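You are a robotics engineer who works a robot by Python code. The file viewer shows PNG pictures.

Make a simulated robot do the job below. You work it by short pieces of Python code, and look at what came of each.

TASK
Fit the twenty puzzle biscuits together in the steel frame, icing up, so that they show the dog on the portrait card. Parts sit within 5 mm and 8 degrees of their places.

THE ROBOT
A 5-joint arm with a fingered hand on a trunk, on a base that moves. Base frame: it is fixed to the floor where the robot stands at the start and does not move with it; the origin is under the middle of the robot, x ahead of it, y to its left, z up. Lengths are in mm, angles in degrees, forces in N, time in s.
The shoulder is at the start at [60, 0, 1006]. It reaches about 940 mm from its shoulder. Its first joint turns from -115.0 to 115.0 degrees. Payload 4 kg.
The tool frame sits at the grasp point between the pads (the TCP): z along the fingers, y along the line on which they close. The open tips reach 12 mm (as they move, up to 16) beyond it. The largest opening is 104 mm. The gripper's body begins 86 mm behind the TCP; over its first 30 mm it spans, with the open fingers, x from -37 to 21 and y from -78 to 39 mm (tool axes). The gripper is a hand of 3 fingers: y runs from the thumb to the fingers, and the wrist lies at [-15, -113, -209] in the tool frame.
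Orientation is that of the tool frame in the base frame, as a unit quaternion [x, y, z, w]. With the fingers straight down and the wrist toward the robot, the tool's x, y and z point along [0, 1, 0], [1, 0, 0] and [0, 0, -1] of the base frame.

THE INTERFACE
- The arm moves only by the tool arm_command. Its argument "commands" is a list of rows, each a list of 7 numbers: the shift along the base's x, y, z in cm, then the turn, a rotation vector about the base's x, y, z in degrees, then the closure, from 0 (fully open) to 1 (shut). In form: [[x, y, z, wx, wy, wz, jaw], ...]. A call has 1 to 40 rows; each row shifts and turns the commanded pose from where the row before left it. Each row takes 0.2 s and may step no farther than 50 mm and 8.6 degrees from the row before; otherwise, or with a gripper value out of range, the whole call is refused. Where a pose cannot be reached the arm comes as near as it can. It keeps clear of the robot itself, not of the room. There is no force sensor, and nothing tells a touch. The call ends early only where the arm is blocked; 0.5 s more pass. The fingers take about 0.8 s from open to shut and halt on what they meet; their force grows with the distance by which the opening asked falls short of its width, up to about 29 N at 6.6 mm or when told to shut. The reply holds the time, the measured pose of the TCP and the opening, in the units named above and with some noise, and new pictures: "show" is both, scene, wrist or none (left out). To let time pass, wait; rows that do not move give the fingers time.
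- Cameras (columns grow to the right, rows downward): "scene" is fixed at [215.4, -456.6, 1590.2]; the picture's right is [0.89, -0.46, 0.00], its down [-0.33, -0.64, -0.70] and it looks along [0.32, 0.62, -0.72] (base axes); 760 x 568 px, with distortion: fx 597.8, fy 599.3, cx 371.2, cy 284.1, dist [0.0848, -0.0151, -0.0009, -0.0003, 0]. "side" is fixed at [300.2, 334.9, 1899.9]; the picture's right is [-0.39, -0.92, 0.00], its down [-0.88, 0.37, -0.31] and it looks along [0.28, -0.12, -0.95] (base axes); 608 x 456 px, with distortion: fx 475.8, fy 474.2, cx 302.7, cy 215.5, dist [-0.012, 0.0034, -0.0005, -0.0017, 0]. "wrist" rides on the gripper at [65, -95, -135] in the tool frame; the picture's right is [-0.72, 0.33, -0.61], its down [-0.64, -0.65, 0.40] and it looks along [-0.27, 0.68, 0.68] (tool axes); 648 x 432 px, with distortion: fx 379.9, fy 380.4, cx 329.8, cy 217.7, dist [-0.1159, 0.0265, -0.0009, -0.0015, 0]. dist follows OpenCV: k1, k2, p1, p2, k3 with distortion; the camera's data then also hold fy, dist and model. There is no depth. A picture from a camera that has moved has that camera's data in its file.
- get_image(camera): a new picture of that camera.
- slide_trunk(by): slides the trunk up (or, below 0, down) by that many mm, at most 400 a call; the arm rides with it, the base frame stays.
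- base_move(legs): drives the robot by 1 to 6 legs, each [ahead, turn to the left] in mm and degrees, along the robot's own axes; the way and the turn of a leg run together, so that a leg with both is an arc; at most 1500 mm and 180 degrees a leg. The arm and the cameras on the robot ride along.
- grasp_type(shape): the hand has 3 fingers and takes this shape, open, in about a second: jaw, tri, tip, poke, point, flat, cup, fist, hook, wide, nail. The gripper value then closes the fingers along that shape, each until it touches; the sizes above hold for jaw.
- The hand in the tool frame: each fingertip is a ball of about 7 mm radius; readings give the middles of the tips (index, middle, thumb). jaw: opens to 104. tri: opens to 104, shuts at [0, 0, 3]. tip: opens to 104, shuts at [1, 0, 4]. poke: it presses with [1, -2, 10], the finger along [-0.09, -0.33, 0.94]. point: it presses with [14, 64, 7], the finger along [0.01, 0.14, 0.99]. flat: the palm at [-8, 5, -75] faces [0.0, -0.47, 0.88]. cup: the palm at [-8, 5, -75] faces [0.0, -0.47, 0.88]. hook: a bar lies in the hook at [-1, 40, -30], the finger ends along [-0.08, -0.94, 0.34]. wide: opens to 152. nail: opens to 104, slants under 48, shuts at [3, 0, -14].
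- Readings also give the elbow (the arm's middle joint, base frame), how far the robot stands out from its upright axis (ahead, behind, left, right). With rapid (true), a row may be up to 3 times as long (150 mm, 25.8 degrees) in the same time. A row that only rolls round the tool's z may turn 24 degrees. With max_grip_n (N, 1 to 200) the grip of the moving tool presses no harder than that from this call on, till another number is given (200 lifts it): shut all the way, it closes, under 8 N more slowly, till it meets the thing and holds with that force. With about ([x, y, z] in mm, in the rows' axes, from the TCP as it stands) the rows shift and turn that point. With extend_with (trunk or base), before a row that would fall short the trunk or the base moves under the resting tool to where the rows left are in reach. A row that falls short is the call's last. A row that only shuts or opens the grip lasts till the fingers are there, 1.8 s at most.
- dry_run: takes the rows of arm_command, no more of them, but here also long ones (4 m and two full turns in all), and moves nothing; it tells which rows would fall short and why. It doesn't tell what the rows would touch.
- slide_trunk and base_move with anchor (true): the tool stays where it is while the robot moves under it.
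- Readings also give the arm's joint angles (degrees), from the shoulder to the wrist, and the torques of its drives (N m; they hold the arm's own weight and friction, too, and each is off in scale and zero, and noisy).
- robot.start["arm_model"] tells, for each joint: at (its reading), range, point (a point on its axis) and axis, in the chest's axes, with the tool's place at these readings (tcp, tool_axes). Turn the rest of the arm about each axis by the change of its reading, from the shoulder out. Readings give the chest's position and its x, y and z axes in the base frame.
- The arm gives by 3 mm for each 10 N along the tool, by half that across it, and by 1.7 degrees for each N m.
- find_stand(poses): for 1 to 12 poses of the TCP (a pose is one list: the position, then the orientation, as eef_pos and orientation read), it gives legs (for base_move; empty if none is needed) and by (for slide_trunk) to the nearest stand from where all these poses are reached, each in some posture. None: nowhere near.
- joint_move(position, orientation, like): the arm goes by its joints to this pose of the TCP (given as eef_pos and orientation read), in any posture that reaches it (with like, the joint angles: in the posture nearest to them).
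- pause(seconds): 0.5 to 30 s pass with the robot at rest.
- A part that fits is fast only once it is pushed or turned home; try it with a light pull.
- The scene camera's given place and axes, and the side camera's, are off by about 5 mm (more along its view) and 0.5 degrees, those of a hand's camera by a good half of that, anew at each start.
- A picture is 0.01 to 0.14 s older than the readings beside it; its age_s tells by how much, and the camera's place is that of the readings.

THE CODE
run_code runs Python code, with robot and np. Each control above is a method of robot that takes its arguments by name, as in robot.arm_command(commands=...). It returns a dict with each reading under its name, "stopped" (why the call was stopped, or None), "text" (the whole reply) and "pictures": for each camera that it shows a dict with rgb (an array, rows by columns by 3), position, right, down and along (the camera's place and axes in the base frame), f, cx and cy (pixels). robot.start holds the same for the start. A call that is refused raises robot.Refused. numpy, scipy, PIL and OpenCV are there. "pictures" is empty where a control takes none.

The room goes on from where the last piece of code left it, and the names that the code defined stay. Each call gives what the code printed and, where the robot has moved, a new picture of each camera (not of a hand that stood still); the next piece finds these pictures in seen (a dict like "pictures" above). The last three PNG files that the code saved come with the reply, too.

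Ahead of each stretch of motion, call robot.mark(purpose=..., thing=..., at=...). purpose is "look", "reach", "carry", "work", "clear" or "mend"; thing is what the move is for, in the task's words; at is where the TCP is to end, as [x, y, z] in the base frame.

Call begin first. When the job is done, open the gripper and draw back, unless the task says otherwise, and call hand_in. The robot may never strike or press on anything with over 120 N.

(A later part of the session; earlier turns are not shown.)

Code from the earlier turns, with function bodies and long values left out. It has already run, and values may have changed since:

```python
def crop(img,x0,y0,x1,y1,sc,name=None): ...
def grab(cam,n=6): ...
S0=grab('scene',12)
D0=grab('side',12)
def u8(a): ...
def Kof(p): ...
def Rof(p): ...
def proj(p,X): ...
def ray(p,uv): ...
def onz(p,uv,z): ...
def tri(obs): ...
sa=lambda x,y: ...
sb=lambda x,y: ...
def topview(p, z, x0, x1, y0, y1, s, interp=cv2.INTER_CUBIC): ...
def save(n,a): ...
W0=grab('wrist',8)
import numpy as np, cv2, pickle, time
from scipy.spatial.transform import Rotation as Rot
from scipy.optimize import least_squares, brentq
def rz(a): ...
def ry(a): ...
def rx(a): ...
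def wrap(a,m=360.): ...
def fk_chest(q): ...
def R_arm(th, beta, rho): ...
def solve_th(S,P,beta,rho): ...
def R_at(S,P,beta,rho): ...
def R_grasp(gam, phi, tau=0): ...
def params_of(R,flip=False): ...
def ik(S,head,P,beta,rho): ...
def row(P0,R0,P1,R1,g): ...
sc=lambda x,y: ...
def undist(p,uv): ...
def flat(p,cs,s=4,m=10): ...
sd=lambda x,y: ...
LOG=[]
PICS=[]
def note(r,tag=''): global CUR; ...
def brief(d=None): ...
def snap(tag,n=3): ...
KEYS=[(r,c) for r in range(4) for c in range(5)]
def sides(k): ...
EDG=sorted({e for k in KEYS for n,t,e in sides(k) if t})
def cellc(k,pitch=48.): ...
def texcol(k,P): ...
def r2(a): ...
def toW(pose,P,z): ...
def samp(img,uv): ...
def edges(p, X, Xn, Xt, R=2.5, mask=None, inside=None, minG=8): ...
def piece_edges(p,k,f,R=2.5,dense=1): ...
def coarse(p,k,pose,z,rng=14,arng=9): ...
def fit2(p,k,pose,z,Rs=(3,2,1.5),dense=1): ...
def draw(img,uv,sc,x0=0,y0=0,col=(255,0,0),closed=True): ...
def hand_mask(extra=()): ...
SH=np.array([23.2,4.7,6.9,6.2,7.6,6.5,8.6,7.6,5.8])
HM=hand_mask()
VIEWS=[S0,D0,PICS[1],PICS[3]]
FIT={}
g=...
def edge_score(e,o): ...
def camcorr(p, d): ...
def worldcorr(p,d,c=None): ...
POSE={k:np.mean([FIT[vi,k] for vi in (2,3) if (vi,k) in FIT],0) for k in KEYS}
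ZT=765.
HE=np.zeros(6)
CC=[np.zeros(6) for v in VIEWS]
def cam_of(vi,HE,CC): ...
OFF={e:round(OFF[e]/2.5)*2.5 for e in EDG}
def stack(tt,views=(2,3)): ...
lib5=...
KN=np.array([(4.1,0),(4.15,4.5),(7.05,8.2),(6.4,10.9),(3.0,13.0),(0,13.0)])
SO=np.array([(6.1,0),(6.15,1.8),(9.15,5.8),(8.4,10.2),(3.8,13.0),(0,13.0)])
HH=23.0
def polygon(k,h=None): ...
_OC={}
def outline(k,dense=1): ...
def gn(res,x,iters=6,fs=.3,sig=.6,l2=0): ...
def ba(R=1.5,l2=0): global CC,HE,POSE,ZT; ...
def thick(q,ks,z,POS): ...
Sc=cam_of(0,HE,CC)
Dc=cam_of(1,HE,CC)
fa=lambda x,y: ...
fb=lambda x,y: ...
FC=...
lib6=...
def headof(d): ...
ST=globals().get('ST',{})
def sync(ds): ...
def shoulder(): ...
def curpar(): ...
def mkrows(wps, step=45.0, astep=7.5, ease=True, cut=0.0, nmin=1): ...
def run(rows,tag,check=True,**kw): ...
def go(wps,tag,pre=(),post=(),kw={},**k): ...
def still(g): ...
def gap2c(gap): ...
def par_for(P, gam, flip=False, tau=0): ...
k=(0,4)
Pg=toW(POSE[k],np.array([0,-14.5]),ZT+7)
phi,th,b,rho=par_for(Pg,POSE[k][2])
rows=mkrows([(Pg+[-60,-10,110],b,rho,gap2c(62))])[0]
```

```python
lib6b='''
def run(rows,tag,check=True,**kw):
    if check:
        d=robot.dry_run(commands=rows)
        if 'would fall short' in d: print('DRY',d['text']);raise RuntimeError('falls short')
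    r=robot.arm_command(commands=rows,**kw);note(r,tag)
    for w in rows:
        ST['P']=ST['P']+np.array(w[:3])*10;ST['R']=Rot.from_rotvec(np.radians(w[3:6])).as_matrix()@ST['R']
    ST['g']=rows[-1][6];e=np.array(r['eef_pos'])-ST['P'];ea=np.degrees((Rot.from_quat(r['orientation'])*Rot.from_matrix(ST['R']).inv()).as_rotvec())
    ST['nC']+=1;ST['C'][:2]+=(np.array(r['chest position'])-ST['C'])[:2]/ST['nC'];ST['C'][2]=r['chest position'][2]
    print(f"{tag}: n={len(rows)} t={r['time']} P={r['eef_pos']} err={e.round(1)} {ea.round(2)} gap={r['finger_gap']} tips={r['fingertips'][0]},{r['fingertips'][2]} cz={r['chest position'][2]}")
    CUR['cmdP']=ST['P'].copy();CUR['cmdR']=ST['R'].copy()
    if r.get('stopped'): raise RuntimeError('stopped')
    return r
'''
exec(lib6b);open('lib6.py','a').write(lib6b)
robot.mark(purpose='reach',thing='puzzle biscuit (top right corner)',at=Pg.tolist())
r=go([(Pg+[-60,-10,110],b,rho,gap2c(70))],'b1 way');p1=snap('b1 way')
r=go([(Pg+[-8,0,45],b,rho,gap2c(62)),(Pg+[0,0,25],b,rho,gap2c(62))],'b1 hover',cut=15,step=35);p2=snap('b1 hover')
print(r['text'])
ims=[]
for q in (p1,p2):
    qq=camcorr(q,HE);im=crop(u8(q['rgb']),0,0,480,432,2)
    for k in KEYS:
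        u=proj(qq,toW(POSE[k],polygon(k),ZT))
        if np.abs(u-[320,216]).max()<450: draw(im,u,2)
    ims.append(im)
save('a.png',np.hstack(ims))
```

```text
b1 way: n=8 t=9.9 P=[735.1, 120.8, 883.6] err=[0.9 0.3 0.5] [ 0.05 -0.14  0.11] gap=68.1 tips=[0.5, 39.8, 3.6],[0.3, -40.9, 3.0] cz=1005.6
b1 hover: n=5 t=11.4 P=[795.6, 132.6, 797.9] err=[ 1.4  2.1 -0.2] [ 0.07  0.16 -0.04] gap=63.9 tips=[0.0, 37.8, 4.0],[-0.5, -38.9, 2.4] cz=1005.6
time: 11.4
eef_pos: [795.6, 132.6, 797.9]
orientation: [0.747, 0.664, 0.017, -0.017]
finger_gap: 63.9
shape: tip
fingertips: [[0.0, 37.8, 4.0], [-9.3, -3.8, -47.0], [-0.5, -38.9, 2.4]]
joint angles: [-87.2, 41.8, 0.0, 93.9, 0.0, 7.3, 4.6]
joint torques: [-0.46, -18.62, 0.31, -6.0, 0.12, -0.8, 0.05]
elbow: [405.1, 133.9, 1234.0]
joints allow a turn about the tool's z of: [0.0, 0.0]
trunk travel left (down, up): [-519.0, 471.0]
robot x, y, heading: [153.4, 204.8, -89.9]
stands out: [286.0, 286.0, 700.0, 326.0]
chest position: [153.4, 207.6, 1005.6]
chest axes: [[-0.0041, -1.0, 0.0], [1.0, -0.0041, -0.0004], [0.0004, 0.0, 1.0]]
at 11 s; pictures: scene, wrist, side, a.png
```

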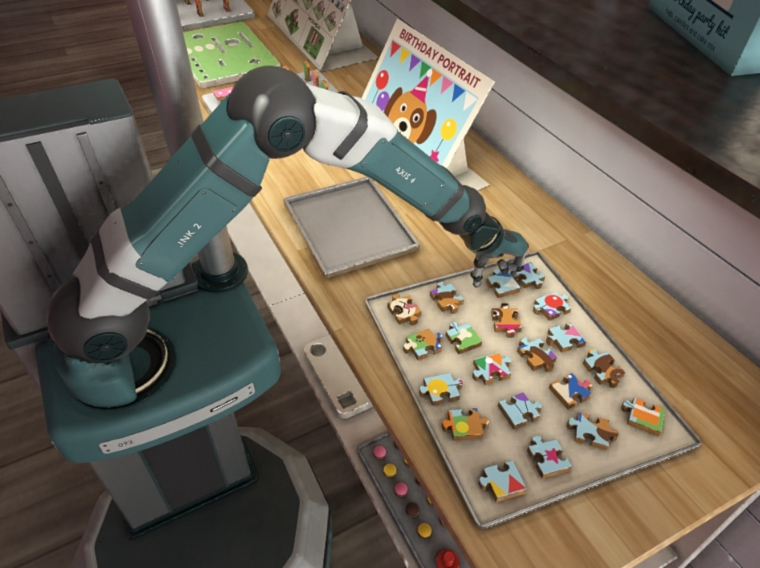

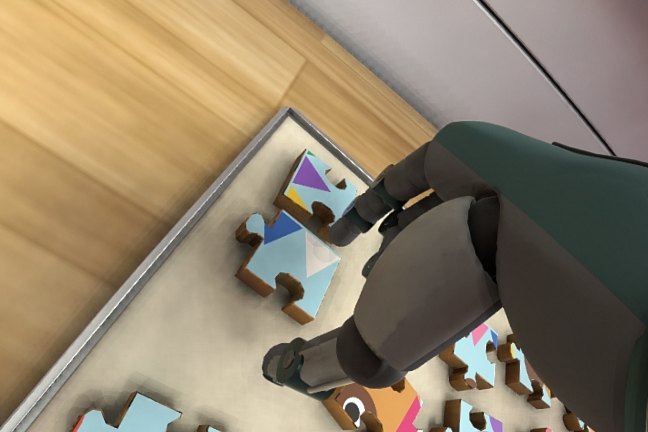

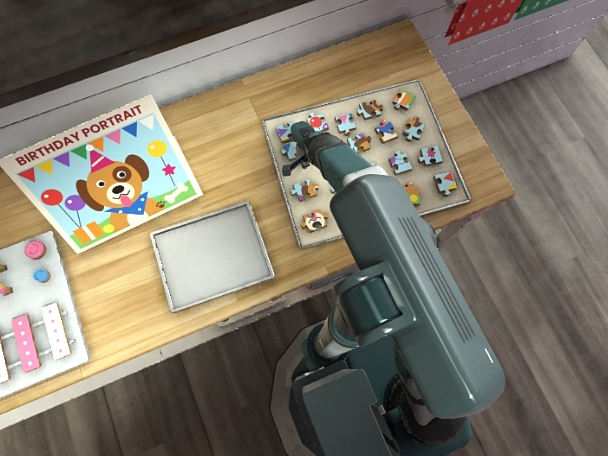

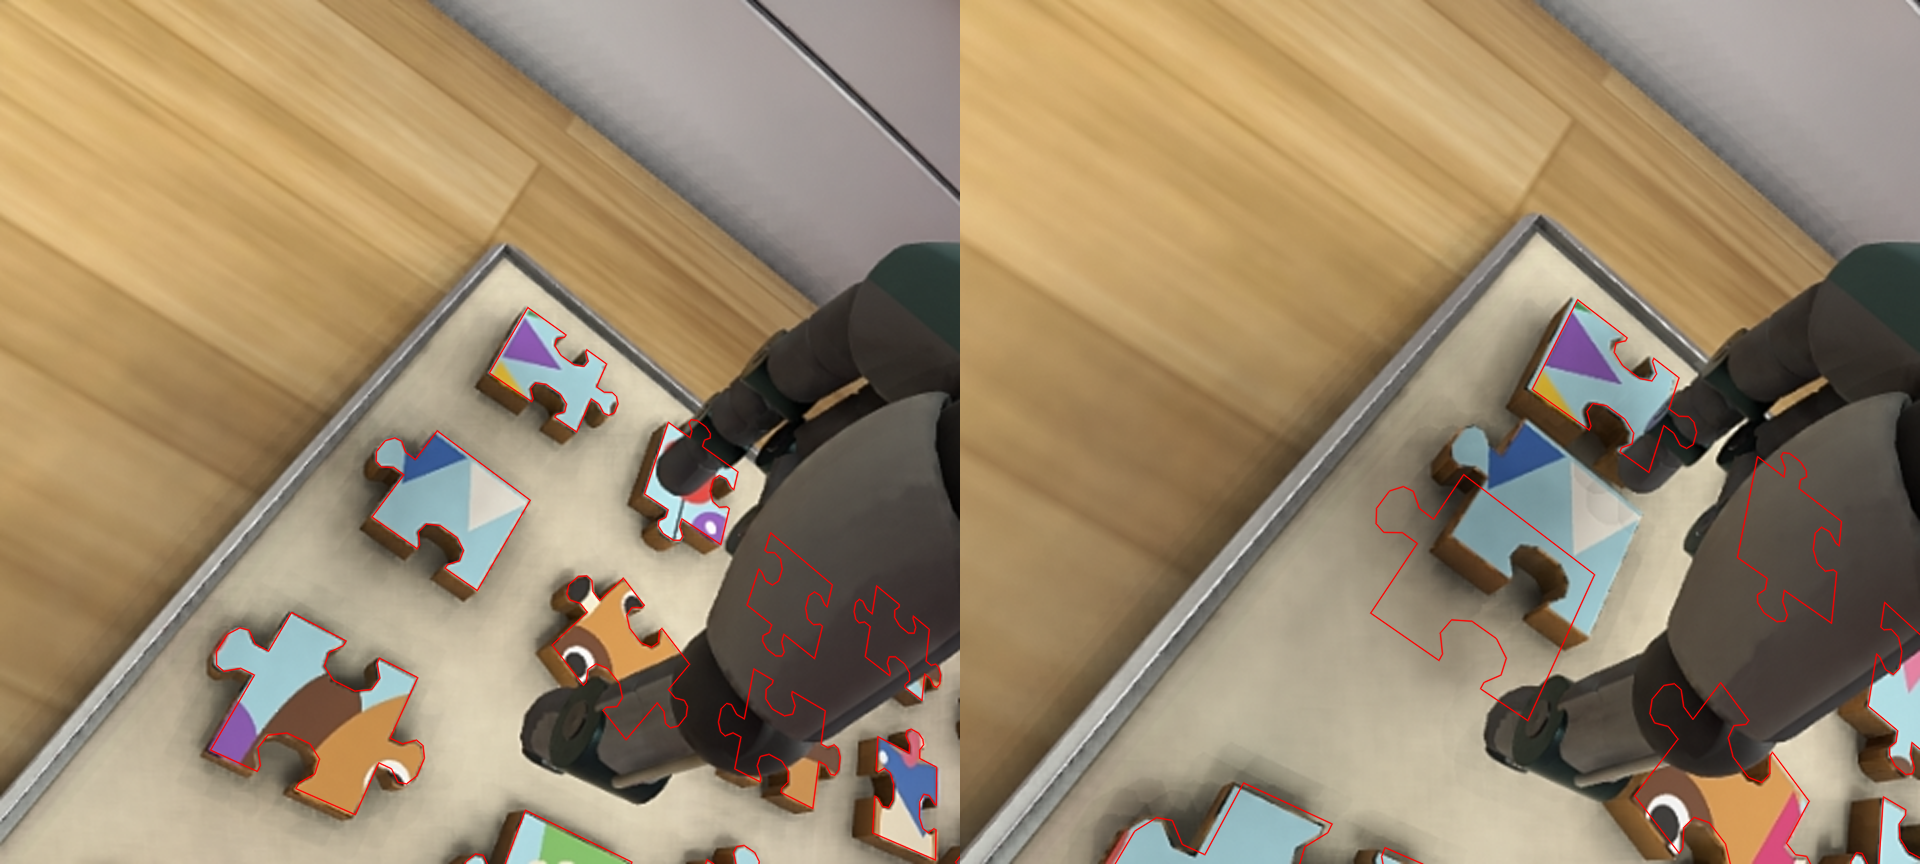

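```python
def hm2(th_poly): return None
qq=camcorr(p2,HE)
k=(0,4);g_=POSE[k]+[28,0,0]
sc_,ps=coarse(qq,k,g_,ZT,rng=16,arng=15);ps2,e,n=fit2(qq,k,ps,ZT,Rs=(4,3,2));print(sc_,ps,ps2,e,n,POSE[k])
Sn=camcorr(grab('scene',2),CC[0]);Dn=camcorr(grab('side',2),CC[1])
im=crop(u8(qq['rgb']),200,130,400,400,4);draw(im,proj(qq,toW(ps2,polygon(k),ZT)),4,200,130);draw(im,proj(qq,toW(ps2,polygon(k),ZT-13)),4,200,130,(0,255,0))
im2=crop(u8(Sn['rgb']),450,205,558,340,8);draw(im2,proj(Sn,toW(ps2,polygon(k),ZT)),8,450,205);draw(im2,proj(Sn,toW(POSE[k],polygon(k),ZT)),8,450,205,(0,0,255))
save('a.png',np.hstack([im,im2]))
sv=dict(ST);ST['P']=LOG[-2]['cmdP'];ST['R']=LOG[-2]['cmdR'];ST['g']=gap2c(70)
rows,_,_,X=mkrows([(Pg+[-8,0,45],b,rho,gap2c(62)),(Pg+[0,0,25],b,rho,gap2c(62))],cut=15,step=35);ST.update(sv)
print(np.array(rows));print(X)
```

```text
0.8547744 [823.463 134.854  -8.176] [823.842 135.594  -7.112] 0.13366130013153038 97 [795.895 144.895  -6.676]
[[ 0.859  0.165 -1.073 -0.002  0.     0.214  0.34 ]
 [ 1.717  0.33  -2.147  0.001 -0.     0.428  0.365]
 [ 1.717  0.33  -2.147  0.001 -0.     0.405  0.39 ]
 [ 1.398  0.174 -2.362  0.    -0.     0.229  0.404]
 [ 0.309  0.    -0.771  0.    -0.     0.015  0.404]]
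[[742.796 122.144 872.344  37.083   4.482   0.34 ]
 [759.969 125.447 850.879  37.083   4.483   0.365]
 [777.141 128.749 829.413  37.083   4.484   0.39 ]
 [791.124 130.492 805.789  37.083   4.485   0.404]
 [794.21  130.493 798.077  37.083   4.485   0.404]]
at 11 s; pictures: a.png
```

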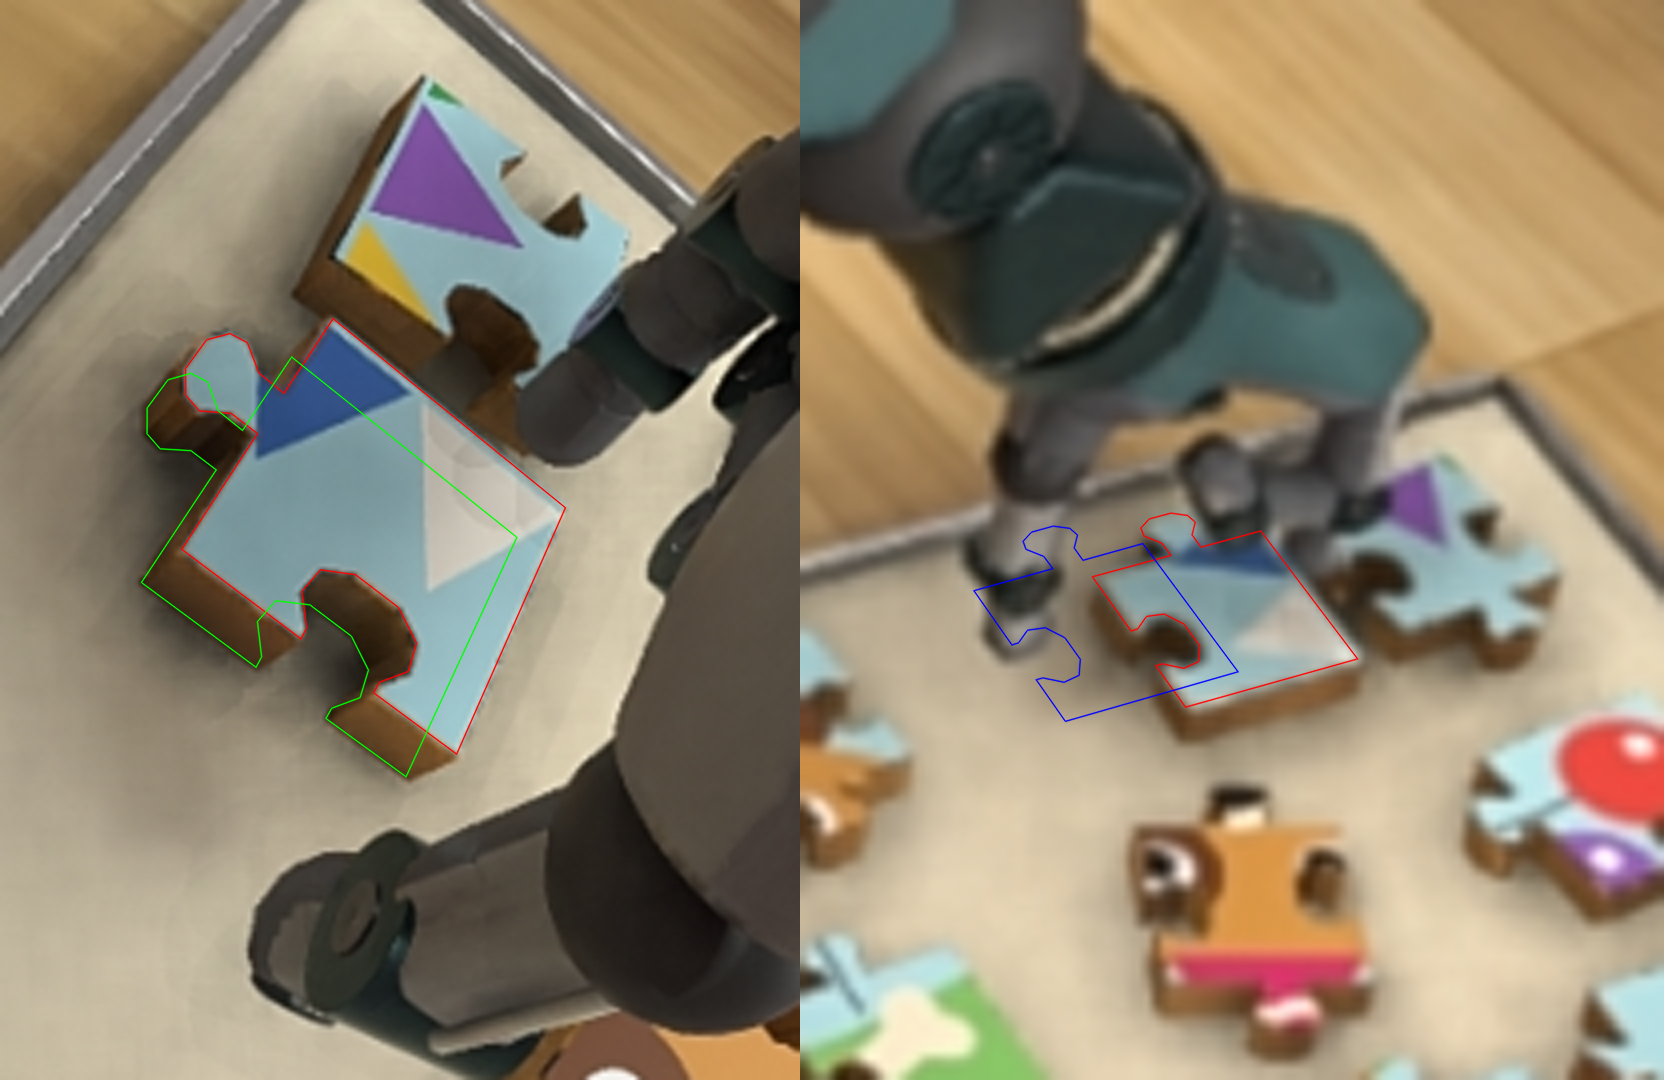

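```python
POSE[(0,4)]=ps2;POSE_B1_old=np.array([795.895,144.895,-6.676])
for d in LOG:
    P_,R_=fk_chest(d['joint angles']);A=np.array(d['chest axes']).T
    print(d['tag'],(A@P_+d['chest position']-d['eef_pos']).round(1),np.degrees(Rot.from_matrix(A@R_@Rot.from_quat(d['orientation']).as_matrix().T).as_rotvec()).round(2))
M=[]
for q in PICS:
    d=q['read'];Rt=Rot.from_quat(d['orientation']).as_matrix();M.append((Rt.T@(q['position']-d['eef_pos']),Rof(q)@Rt));print(q['tag'],M[-1][0],np.degrees(Rot.from_matrix(M[-1][1]@M[0][1].T).as_rotvec()))
NOM=dict(position=np.mean([m[0] for m in M],0),f=379.9,fy=380.4,cx=329.8,cy=217.7,dist=W0['dist'])
NOM['right'],NOM['down'],NOM['along']=Rot.from_matrix([m[1] for m in M]).mean().as_matrix()
def ballpts(cam,c,r=7.,ang=np.arange(0,360,10)):
    v=np.array(c)-cam['position'];L=np.linalg.norm(v);v/=L;a=np.cross(cam['down'],v);a/=np.linalg.norm(a);b_=np.cross(v,a)
    an=np.radians(ang);return np.array(c)-v*r*r/L+r*np.sqrt(1-(r/L)**2)*(np.outer(np.cos(an),a)+np.outer(np.sin(an),b_))
ims=[];ims2=[]
for q in (PICS[0],PICS[3],p1,p2):
    cam=camcorr(NOM,HE);tp=q['read']['fingertips']
    for j,L in ((0,ims),(2,ims2)):
        u=proj(cam,np.array(tp[j]));x0,y0=int(u[0]-25),int(min(u[1]-25,382));im=g(crop(u8(q['rgb']),x0,y0,x0+50,y0+50,8)).copy()
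        draw(im,proj(cam,ballpts(cam,tp[j])),8,x0,y0);L.append(im)
save('a.png',np.vstack([np.hstack(ims),np.hstack(ims2)]))
```

```text
start [0.4 0.5 1. ] [-0.    0.08 -0.05]
rail [ 0.9  0.6 -0.7] [-0.03 -0.01 -0.05]
b1 stand [ 0.6  0.1 -0.1] [-0.01  0.1  -0.08]
tip [ 1.2  0.6 -0.6] [-0.09  0.01  0.03]
b1 way [ 0.2  0.5 -0.4] [-0.11  0.03  0.02]
b1 hover [ 0.5 -1.2 -0.4] [ 0.01 -0.06  0.02]
start [  63.522  -93.926 -134.33 ] [0. 0. 0.]
rail [  65.034  -93.649 -135.018] [ 0.016 -0.009  0.061]
b1 stand [  64.652  -92.967 -134.822] [ 0.115 -0.126 -0.039]
tip shape [  66.193  -93.355 -132.406] [ 0.051 -0.109 -0.015]
b1 way [  65.315  -92.907 -133.418] [ 0.158 -0.091  0.077]
b1 hover [  64.032  -93.772 -133.416] [-0.042 -0.019 -0.026]
Traceback (most recent call last):
  File "code18", line 18, in <module>
    u=proj(cam,np.array(tp[j]));x0,y0=int(u[0]-25),int(min(u[1]-25,382));im=g(crop(u8(q['rgb']),x0,y0,x0+50,y0+50,8)).copy()
                                                                            ~^^^^^^^^^^^^^^^^^^^^^^^^^^^^^^^^^^^^^^^^
TypeError: 'numpy.ndarray' object is not callable
at 11 s; pictures: none, as the robot has not moved
```

```python
gam_=lambda a:u8(255*(a/255.)**0.6)
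ims=[];ims2=[]
for q in (PICS[0],PICS[3],p1,p2):
    cam=camcorr(NOM,HE);tp=q['read']['fingertips']
    for j,L in ((0,ims),(2,ims2)):
        u=proj(cam,np.array(tp[j]));x0,y0=int(u[0]-25),int(min(u[1]-25,382));im=gam_(crop(u8(q['rgb']),x0,y0,x0+50,y0+50,8)).copy()
        draw(im,proj(cam,ballpts(cam,tp[j])),8,x0,y0);L.append(im)
save('a.png',np.vstack([np.hstack(ims),np.hstack(ims2)]))
```

```text
at 11 s; pictures: a.png
```

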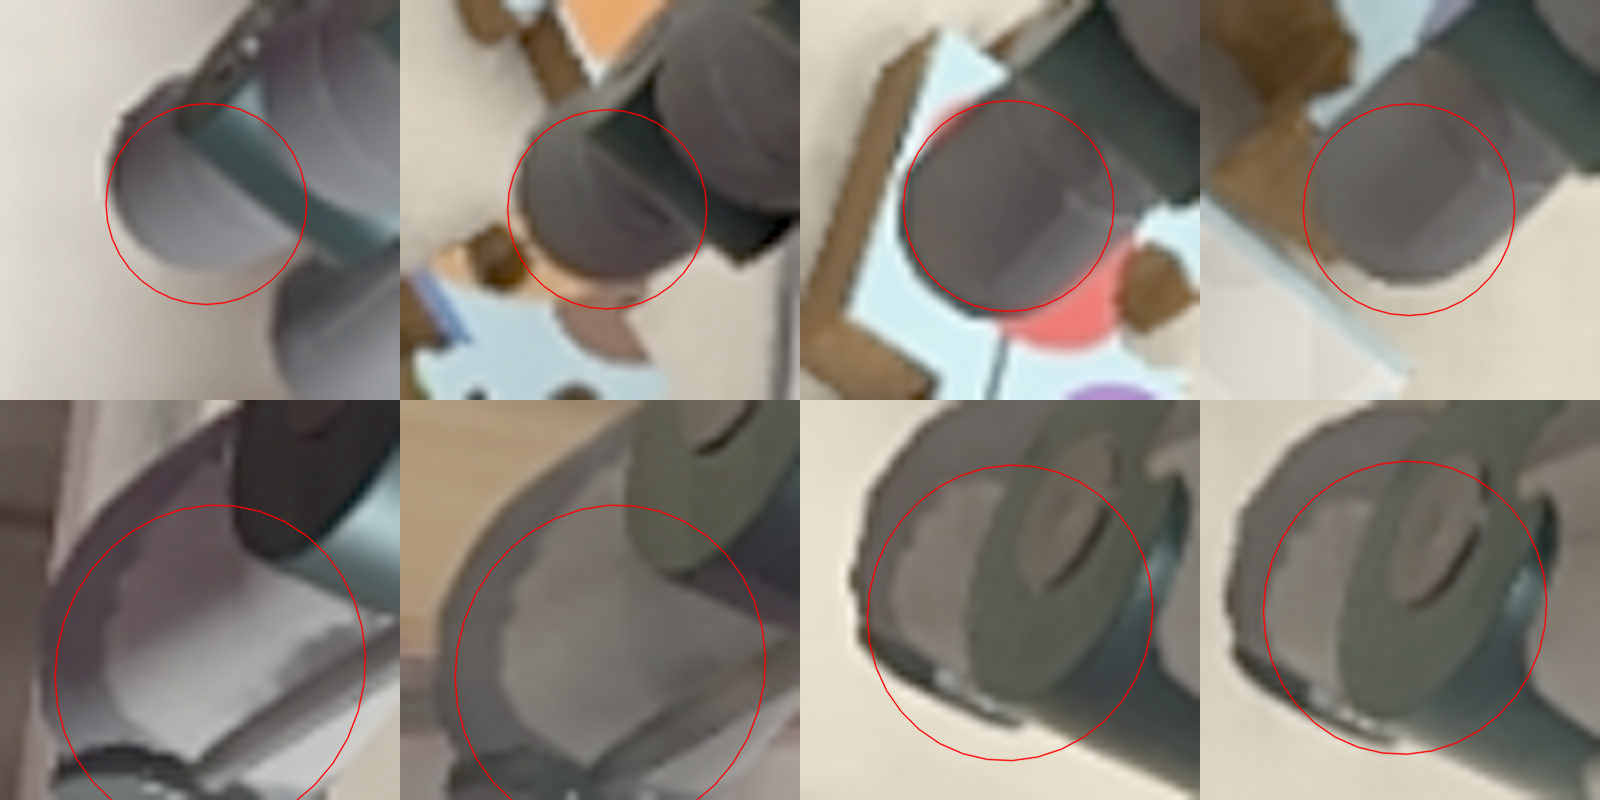

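```python
lib7='''
def toolpose(q):
    d=q['read'];A=np.array(d['chest axes']).T;U,_,V=np.linalg.svd(A);A=U@V;P_,R_=fk_chest(d['joint angles'])
    R1=Rof(q).T@Rof(NOM);R=Rot.from_matrix([R1,R1,Rot.from_quat(d['orientation']).as_matrix(),A@R_]).mean().as_matrix()
    return np.mean([d['eef_pos'],q['position']-R@NOM['position'],A@P_+d['chest position']-np.array(FKB)],0),R
FKB=[0,0,0]
def wcam(q,he=None,cc=None):
    he=HE if he is None else he;cc=q.get('cc',np.zeros(6)) if cc is None else cc
    if 'TP' not in q: q['TP'],q['TR']=toolpose(q)
    c=camcorr(NOM,he);R=Rot.from_rotvec(np.radians(cc[3:])).as_matrix()@q['TR'];o=dict(q)
    o['position']=q['TP']+cc[:3]+R@c['position'];o['right'],o['down'],o['along']=Rof(c)@R.T;o['tP']=q['TP']+cc[:3];o['tR']=R;return o
def autohand(q):
    m=np.zeros((432,648),np.uint8);cam=camcorr(NOM,HE);tp=np.array(q['read']['fingertips'])
    cv2.fillPoly(m,[np.int32([(648,150),(555,138),(490,116),(445,118),(425,138),(400,160),(378,205),(358,268),(348,310),(333,335),(335,370),(372,392),(405,384),(440,356),(502,314),(515,360),(560,415),(585,432),(648,432)])],1)
    ui=proj(cam,tp[0]);ut=proj(cam,tp[2])
    def cap(a,ra,b,rb):
        an=np.linspace(0,6.3,24);c=np.c_[np.cos(an),np.sin(an)];cv2.fillConvexPoly(m,cv2.convexHull(np.int32(np.vstack([a+ra*c,b+rb*c]))),1)
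    cap(ui,17,ui+[35,-28],23);cap(ui+[35,-28],23,np.array([425,170.]),28);cap(ut,27,ut+[20,-4],30);cap(ut+[20,-4],30,np.array([365,345.]),36)
    return m.astype(bool)
def idx_edges(q,c,r=6.8):
    cam=dict(camcorr(NOM,HE),rgb=q['rgb']);an=np.arange(50,200,8)
    return edges(cam,ballpts(cam,c,r,an),ballpts(cam,c,r+.3,an),ballpts(cam,c,r,an+2),R=3),an
def idx_fit(q,r=None):
    cam=camcorr(NOM,HE);c0=np.array(q['read']['fingertips'][0]);x=np.array([0,-.8,6.8])
    cf=lambda x:c0+x[0]*cam['right']+x[1]*cam['down']
    for it in range(3):
        (m,n,ok,w),an=idx_edges(q,cf(x),x[2])
        x=least_squares(lambda x:np.r_[(((proj(cam,ballpts(cam,cf(x),x[2],an))-m)*n).sum(1)*w)[ok],(x[2]-6.8)*(3 if r is None else 100)],x,loss='cauchy',f_scale=.5).x
    return proj(cam,cf(x)),x
'''
exec(lib7);open('lib7.py','w').write(lib7)
for q in PICS: print(q['tag'],*idx_fit(q));q['mask']=autohand(q)
SEEN={}
VIEWS=[S0,D0,PICS[1],PICS[3],p1,p2]
for (vi,k) in FIT: SEEN.setdefault(vi,[]).append(k)
SEEN[4]=[(0,1),(0,4),(1,1),(1,2),(1,0),(3,2),(2,1),(3,4)];SEEN[5]=[(0,1),(1,1),(1,2),(0,3),(3,2)]
B1new=ps2.copy();POSE[(0,4)]=POSE_B1_old.copy()
IDX=[(q['read']['fingertips'][0],idx_fit(q,1)[0]) for q in (PICS[0],PICS[3],p1,p2)]
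CC=[CC[0],CC[1]]+[np.zeros(6) for v in VIEWS[2:]]
def cam_of(vi,he,cc): return camcorr(VIEWS[vi],cc[vi]) if vi<2 else wcam(VIEWS[vi],he,cc[vi])
def ba(R=1.5,l2=0,useidx=True):
    global POSE,ZT,HE,CC
    obs=[]
    for vi in SEEN:
        q=cam_of(vi,HE,CC)
        for k in SEEN[vi]:
            m,n,ok,w=piece_edges(q,k,lambda Q:toW(POSE[k],Q,ZT),R);obs.append((vi,k,m[ok],n[ok],ok,w[ok]*(.5 if vi<2 else 1)))
    nv=len(VIEWS)
    unpack=lambda x:({k:x[3*i:3*i+3] for i,k in enumerate(KEYS)},x[60],x[61:67],[x[67+6*i:73+6*i] for i in range(nv)])
    def res(x):
        po,z,he,cc=unpack(x);O={k:toW(po[k],outline(k)[0]+x[-1]*outline(k)[1],z) for k in KEYS};out=[]
        for vi in range(nv):
            ob=[o for o in obs if o[0]==vi]
            u=proj(cam_of(vi,he,cc),np.vstack([O[o[1]][o[4]] for o in ob]))
            out.append(((u-np.vstack([o[2] for o in ob]))*np.vstack([o[3] for o in ob])).sum(1)*np.concatenate([o[5] for o in ob]))
        pri=[he/np.r_[2,2,3,.2,.2,.2]]+[cc[i]/(np.r_[4,4,6,.4,.4,.4] if i<2 else np.r_[.4,.4,.4,.04,.04,.04]) for i in range(nv)]
        if useidx: c=camcorr(NOM,he);pri+=[(proj(c,np.array(a,float))-u)/1.5 for a,u in IDX]
        return np.concatenate(out),np.concatenate(pri)
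    x,sd_,med=gn(res,np.r_[np.concatenate([POSE[k] for k in KEYS]),ZT,HE,np.concatenate(CC),0.],l2=l2)
    POSE,ZT,HE,CC=unpack(x);print('med',med,'ZT',ZT,'HE',HE,'sd',sd_[60:67],'grow',x[-1])
ba(4,useidx=False);ba(2,useidx=False);ba(1.2);print(np.array(CC))
for vi in range(2,6): VIEWS[vi]['cc']=CC[vi]
B1new=fit2(wcam(p2),(0,4),B1new,ZT,Rs=(6,3,1.5))[0];print(B1new,POSE[(0,1)],wcam(p2)['tP'],ST['P'])
```

```text
start [346.168 201.248] [-0.066 -2.102  6.861]
rail [346.193 201.135] [-0.052 -2.165  6.858]
b1 stand [346.229 201.09 ] [-0.031 -2.19   6.875]
tip shape [353.121 207.97 ] [ 0.414 -1.527  6.855]
b1 way [340.31  234.677] [-0.679  0.759  6.792]
b1 hover [340.818 233.445] [ 0.104 -1.724  6.792]
med 0.11317816832656019 ZT 767.6631477791686 HE [ 0.482  2.624 -1.205  0.247 -0.336 -0.081] sd [2.071 1.613 1.551 1.852 0.07  0.052 0.063] grow -0.03922345837474531
med 0.10841896167315364 ZT 767.6772582138409 HE [ 0.479  2.589 -1.229  0.241 -0.344 -0.076] sd [2.067 1.611 1.55  1.848 0.069 0.052 0.063] grow -0.04275900614297835
med 0.1045122941451104 ZT 766.6936445759577 HE [ 0.255  3.308 -0.554  0.22  -0.343 -0.063] sd [1.324 0.423 0.434 1.716 0.062 0.046 0.055] grow -0.040334028282402054
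[[ 4.074  0.906  3.167  0.049  0.452 -0.44 ]
 [ 0.643 -1.614 -5.767  0.194  0.037 -0.031]
 [-0.192  0.068  0.163 -0.009  0.002  0.02 ]
 [-0.064  0.123 -0.005  0.007  0.005  0.   ]
 [ 0.007  0.087 -0.17   0.013 -0.008 -0.001]
 [ 0.206 -0.253 -0.001  0.003 -0.    -0.004]]
[823.077 134.817  -6.877] [881.307 135.075  88.801] [795.875 131.767 797.587] [794.21  130.493 798.077]
at 11 s; pictures: none, as the robot has not moved
```

```python
POSE[(0,4)]=B1new.copy();SEEN_OLD=SEEN
lib8='''
TIPC=np.array([0,-.55,3.3]);TAU=1.3
def actual(n=1):
    # best guess of the true TCP minus my commanded one, over the last readings
    return np.mean([np.array(d['eef_pos'])-d['cmdP'] for d in LOG[-n:] if 'cmdP' in d],0)
def grasp_pose(pose,pt,gl,d,flip=False,z=None,tau=None):
    # pt: pinch middle in the piece's frame, gl: pinch direction (thumb to finger) in the piece's frame
    tau=TAU if tau is None else tau
    C=toW(pose,np.array(pt,float),(ZT if z is None else z)-d);P=C.copy()
    for i in range(3):
        phi,th,b,rho=par_for(P,pose[2]+gl,flip,tau);P=C-R_grasp(pose[2]+gl,phi,tau)@TIPC
    return P,b,rho,phi,th
def look(tag,n=2):
    q=snap(tag,n);q['mask']=autohand(q);return wcam(q)
def overlay(c,items,box=(170,130,430,432),sc=3,name='a.png',extra=()):
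    x0,y0,x1,y1=box;im=crop(u8(c['rgb']),x0,y0,x1,y1,sc)
    for k,f in items: draw(im,proj(c,f(polygon(k))),sc,x0,y0)
    for X,col in extra: draw(im,proj(c,X),sc,x0,y0,col)
    if name: save(name,im)
    return im
def flatf(pose,z=None): return lambda Q:toW(pose,Q,ZT if z is None else z)
def idx_world(c):
    u,x=idx_fit(c,1);cam=camcorr(NOM,HE);t=np.array(c['read']['fingertips'][0])+x[0]*cam['right']+x[1]*cam['down'];return c['tP']+c['tR']@t,t
'''
exec(lib8);open('lib8.py','w').write(lib8)
k=(0,4);Pg,b,rho,phi,th=grasp_pose(POSE[k],(-2.4,-14.5),0,2.5);print(Pg,b,rho,phi,th)
bias=wcam(p2)['tP']-ST['P'];ST['P']=ST['P']+0.8*bias;print(bias)
robot.mark(purpose='reach',thing='puzzle biscuit (top right corner)',at=Pg.tolist())
r=go([(Pg+[0,0,15],b,rho,gap2c(50))],'b1 low',step=20,post=[still(gap2c(50))])
c=look('b1 low')
for k in [(0,4),(0,1)]: print(k,POSE[k],fit2(c,k,POSE[k],ZT,Rs=(5,3,1.5)))
print(c['tP'],ST['P'],idx_world(c))
overlay(c,[(k,flatf(POSE[k])) for k in [(0,4),(0,1)]]);
```

```text
[819.413 120.516 767.502] 38.36222254018417 3.8372181596166888 2.382867557849524 -3.8137390751399476
[ 1.665  1.274 -0.49 ]
b1 low: n=4 t=12.4 P=[818.8, 119.5, 783.6] err=[-0.6 -1.   1.1] [-0.27  0.08  0.12] gap=50.0 tips=[0.3, 32.6, 3.8],[0.0, -33.0, 3.2] cz=1005.6
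(0, 4) [823.077 134.817  -6.877] (array([823.47 , 133.64 ,  -6.786]), np.float64(0.1721715327566124), np.int64(84))
(0, 1) [881.307 135.075  88.801] (array([882.027, 134.066,  88.913]), np.float64(0.09560786770917472), np.int64(78))
[819.096 119.516 783.298] [819.413 120.516 782.502] (array([851.536, 116.229, 780.105]), array([ 0.36 , 32.528,  3.896]))
at 12 s; pictures: scene, wrist, side, a.png
```

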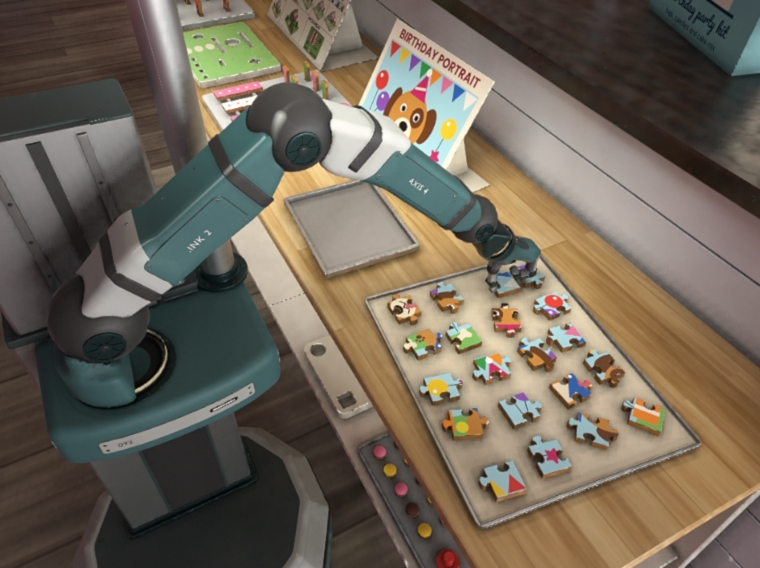

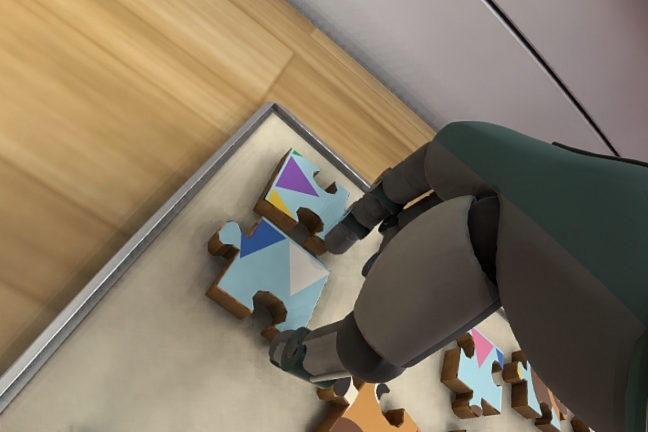

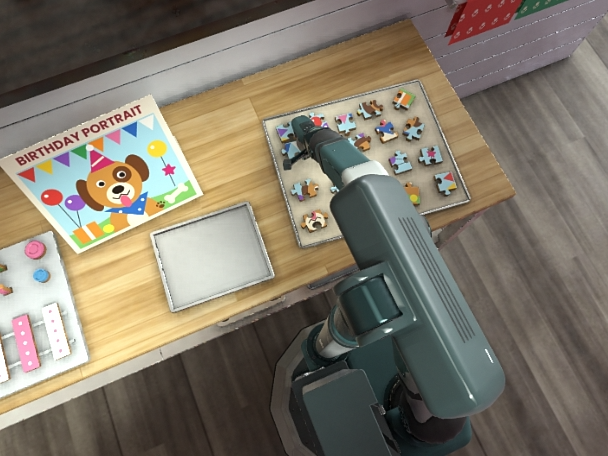

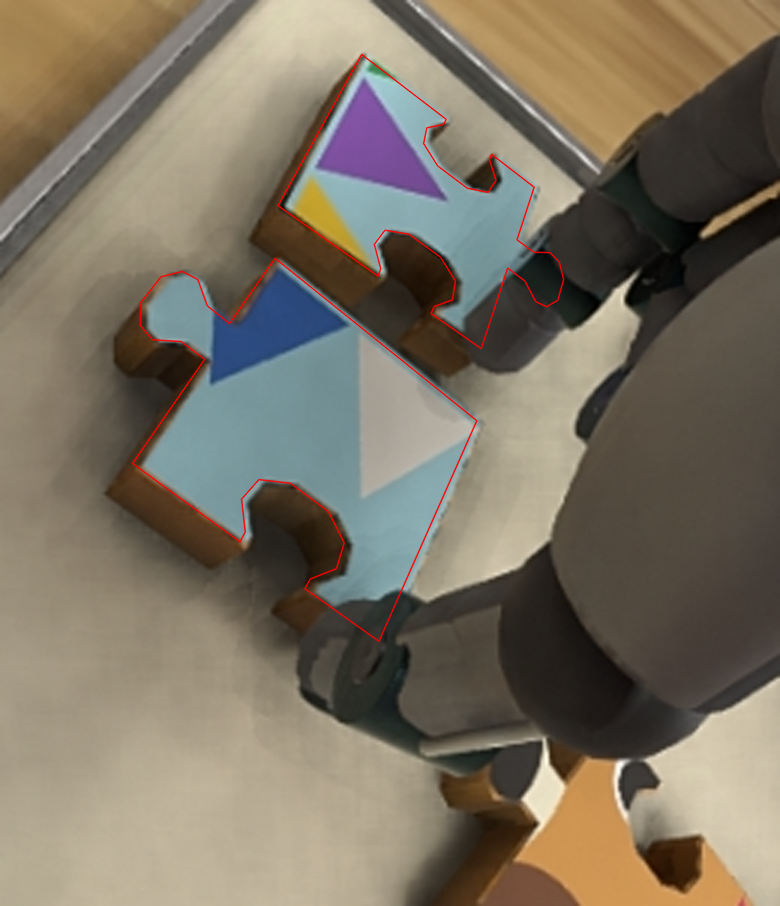

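```python
P1=ST['P']+[0,0,-15.6]
r=go([(P1,b,rho,gap2c(50))],'b1 down',step=10)
c=look('b1 down');print(idx_world(c),[fit2(c,k,POSE[k],ZT,Rs=(5,3,1.5))[0] for k in [(0,4),(0,1)]])
r=run([[.2,-.02,0,0,0,0,1.],still(1)],'b1 shut',max_grip_n=12)
c=look('b1 shut');print(idx_world(c),[fit2(c,k,POSE[k],ZT,Rs=(6,3,1.5))[0] for k in [(0,4),(0,1)]])
overlay(c,[(k,flatf(POSE[k])) for k in [(0,4),(0,1)]]);
```

```text
b1 down: n=3 t=13.3 P=[819.1, 120.2, 766.9] err=[-0.3 -0.3 -0. ] [-0.11  0.07  0.12] gap=50.1 tips=[0.3, 32.6, 3.8],[0.0, -33.0, 3.2] cz=1005.6
(array([853.289, 115.941, 765.665]), array([-0.37 , 34.903,  1.226])) [array([822.488, 134.201,  -6.796]), array([883.808, 135.012,  92.496])]
b1 shut: n=2 t=14.2 P=[820.0, 119.9, 766.5] err=[-1.4 -0.4 -0.4] [-0.27  0.08  0.12] gap=41.6 tips=[-0.3, 26.5, 3.3],[0.0, -29.4, 3.8] cz=1005.6
(array([849.214, 114.446, 767.222]), array([-1.957, 28.919,  0.227])) [array([824.049, 133.65 ,  -6.78 ]), array([885.256, 134.983,  92.749])]
at 14 s; pictures: scene, wrist, side, a.png
```

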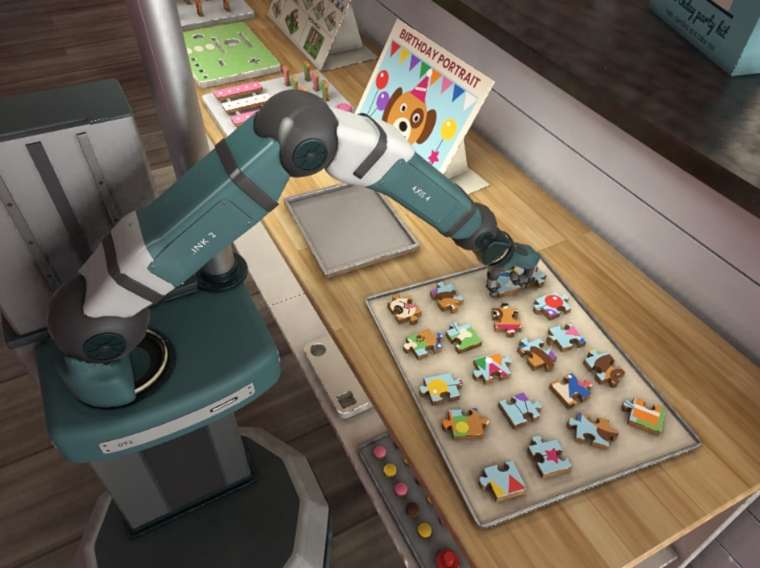

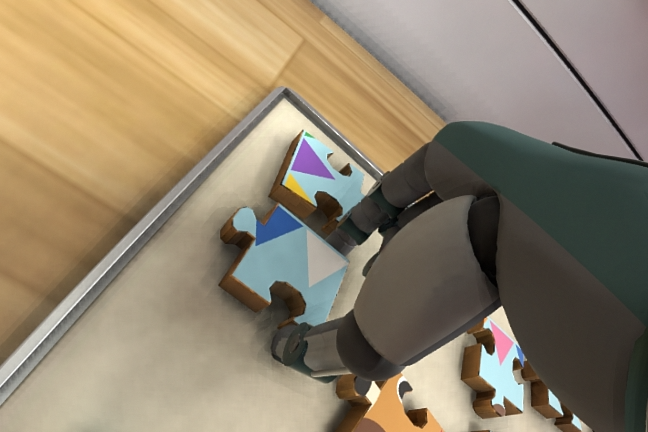

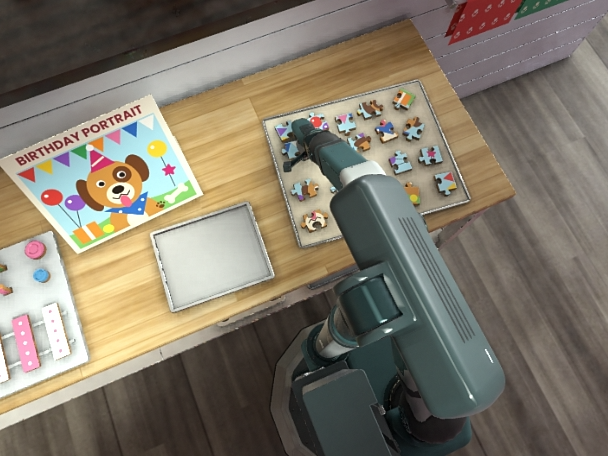

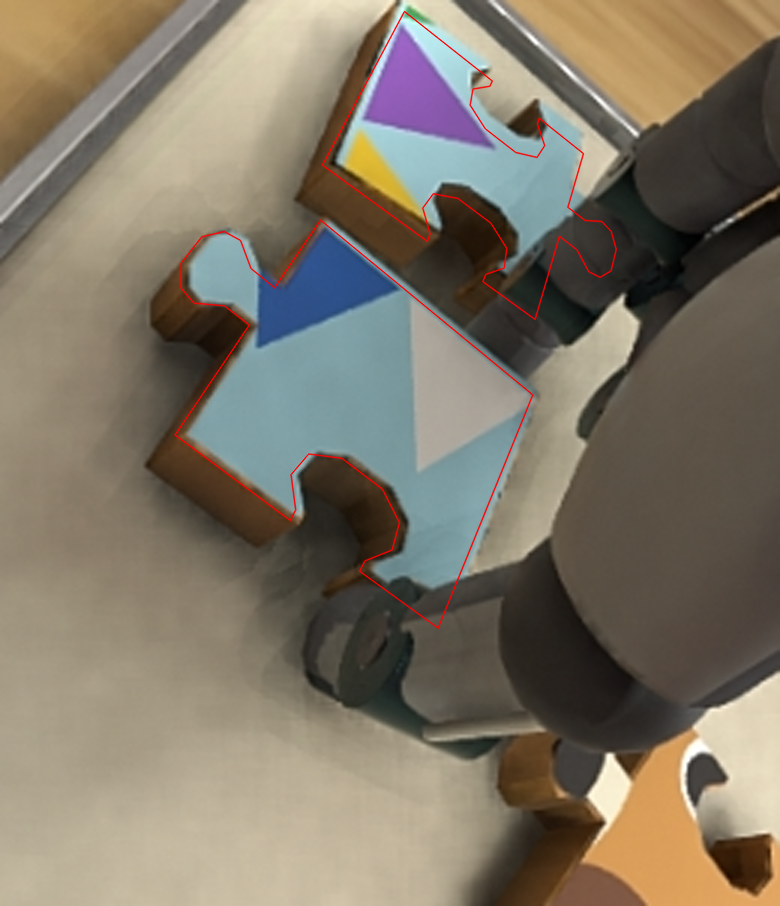

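```python
POSE[(0,1)]=np.array([884.5,135.5,92.7])
lib9='''
def T6(x): return Rot.from_rotvec(np.radians(x[3:])).as_matrix(),x[:3]
def held_from_flat(c,pose,z):
    return c['tR'].T@rz(pose[2]),c['tR'].T@(np.r_[pose[:2],z]-c['tP'])
def fit_held(c,k,H,Rs=(5,3,1.5,1.2),pri=(3.,3.),verbose=True):
    # H: (R,t) of the piece's top face in the tool frame
    cam=dict(camcorr(NOM,HE),rgb=c['rgb'],mask=c['mask']);P=outline(k,2)[0];x=np.zeros(6)
    def F(x,Q): 
        dR,dt=T6(x);return (np.c_[Q,np.zeros(len(Q))]@dR.T+dt)@H[0].T+H[1]
    for R in Rs:
        m,n,ok,w=piece_edges(cam,k,lambda Q:F(x,Q),R,2)
        x,sd_,med=gn(lambda x:((((proj(cam,F(x,P))-m)*n).sum(1)*w)[ok],x/np.r_[[pri[0]]*3,[pri[1]]*3]),x,fs=R/4,sig=.5)
    dR,dt=T6(x);H2=(H[0]@dR,H[1]+H[0]@dt)
    if verbose: print('held shift',x.round(2),'sd',sd_.round(2),'med',round(med,2),ok.sum(),'t_tool',H2[1].round(2))
    return H2,med
def heldf(c,H,dz=0): return lambda Q:((np.c_[Q,np.full(len(Q),dz)]@H[0].T+H[1])@c['tR'].T+c['tP'])
def held_world(c,H):
    R=c['tR']@H[0];e=Rot.from_matrix(R).as_euler('ZYX',degrees=True);return c['tP']+c['tR']@H[1],e
'''
exec(lib9);open('lib9.py','w').write(lib9)
k=(0,4);H0=held_from_flat(c,fit2(c,k,POSE[k],ZT,Rs=(6,3,1.5))[0],ZT);H1,_=fit_held(c,k,H0);print(held_world(c,H1))
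robot.mark(purpose='carry',thing='puzzle biscuit (top right corner)',at=[709,321,775])
r=go([(ST['P']+[0,0,30],b,rho,1)],'b1 lift',step=12)
c=look('b1 lift');H2,_=fit_held(c,k,H1,Rs=(10,6,3,1.5));print(held_world(c,H2))
overlay(c,[(k,heldf(c,H2)),(k,heldf(c,H2,-13))]);
```

```text
held shift [-0.17  0.05  0.26 -0.19 -0.07 -0.01] sd [0.22 0.07 0.27 0.26 0.22 0.14] med 0.13 141 t_tool [14.22  1.52  0.54]
(array([823.889, 133.72 , 766.956]), array([-6.794, -0.067, -0.191]))
b1 lift: n=4 t=15.4 P=[821.9, 119.5, 796.3] err=[ 0.5 -0.8 -0.6] [-0.27  0.08  0.13] gap=41.0 tips=[1.0, 26.6, 4.0],[0.0, -29.4, 3.8] cz=1005.6
held shift [-2.07  0.56  1.5  -0.68  2.35  0.02] sd [0.23 0.07 0.27 0.28 0.27 0.14] med 0.25 141 t_tool [14.85 -0.53 -0.98]
(array([822.515, 134.135, 798.434]), array([-6.812,  2.278, -0.844]))
at 15 s; pictures: scene, wrist, side, a.png
```

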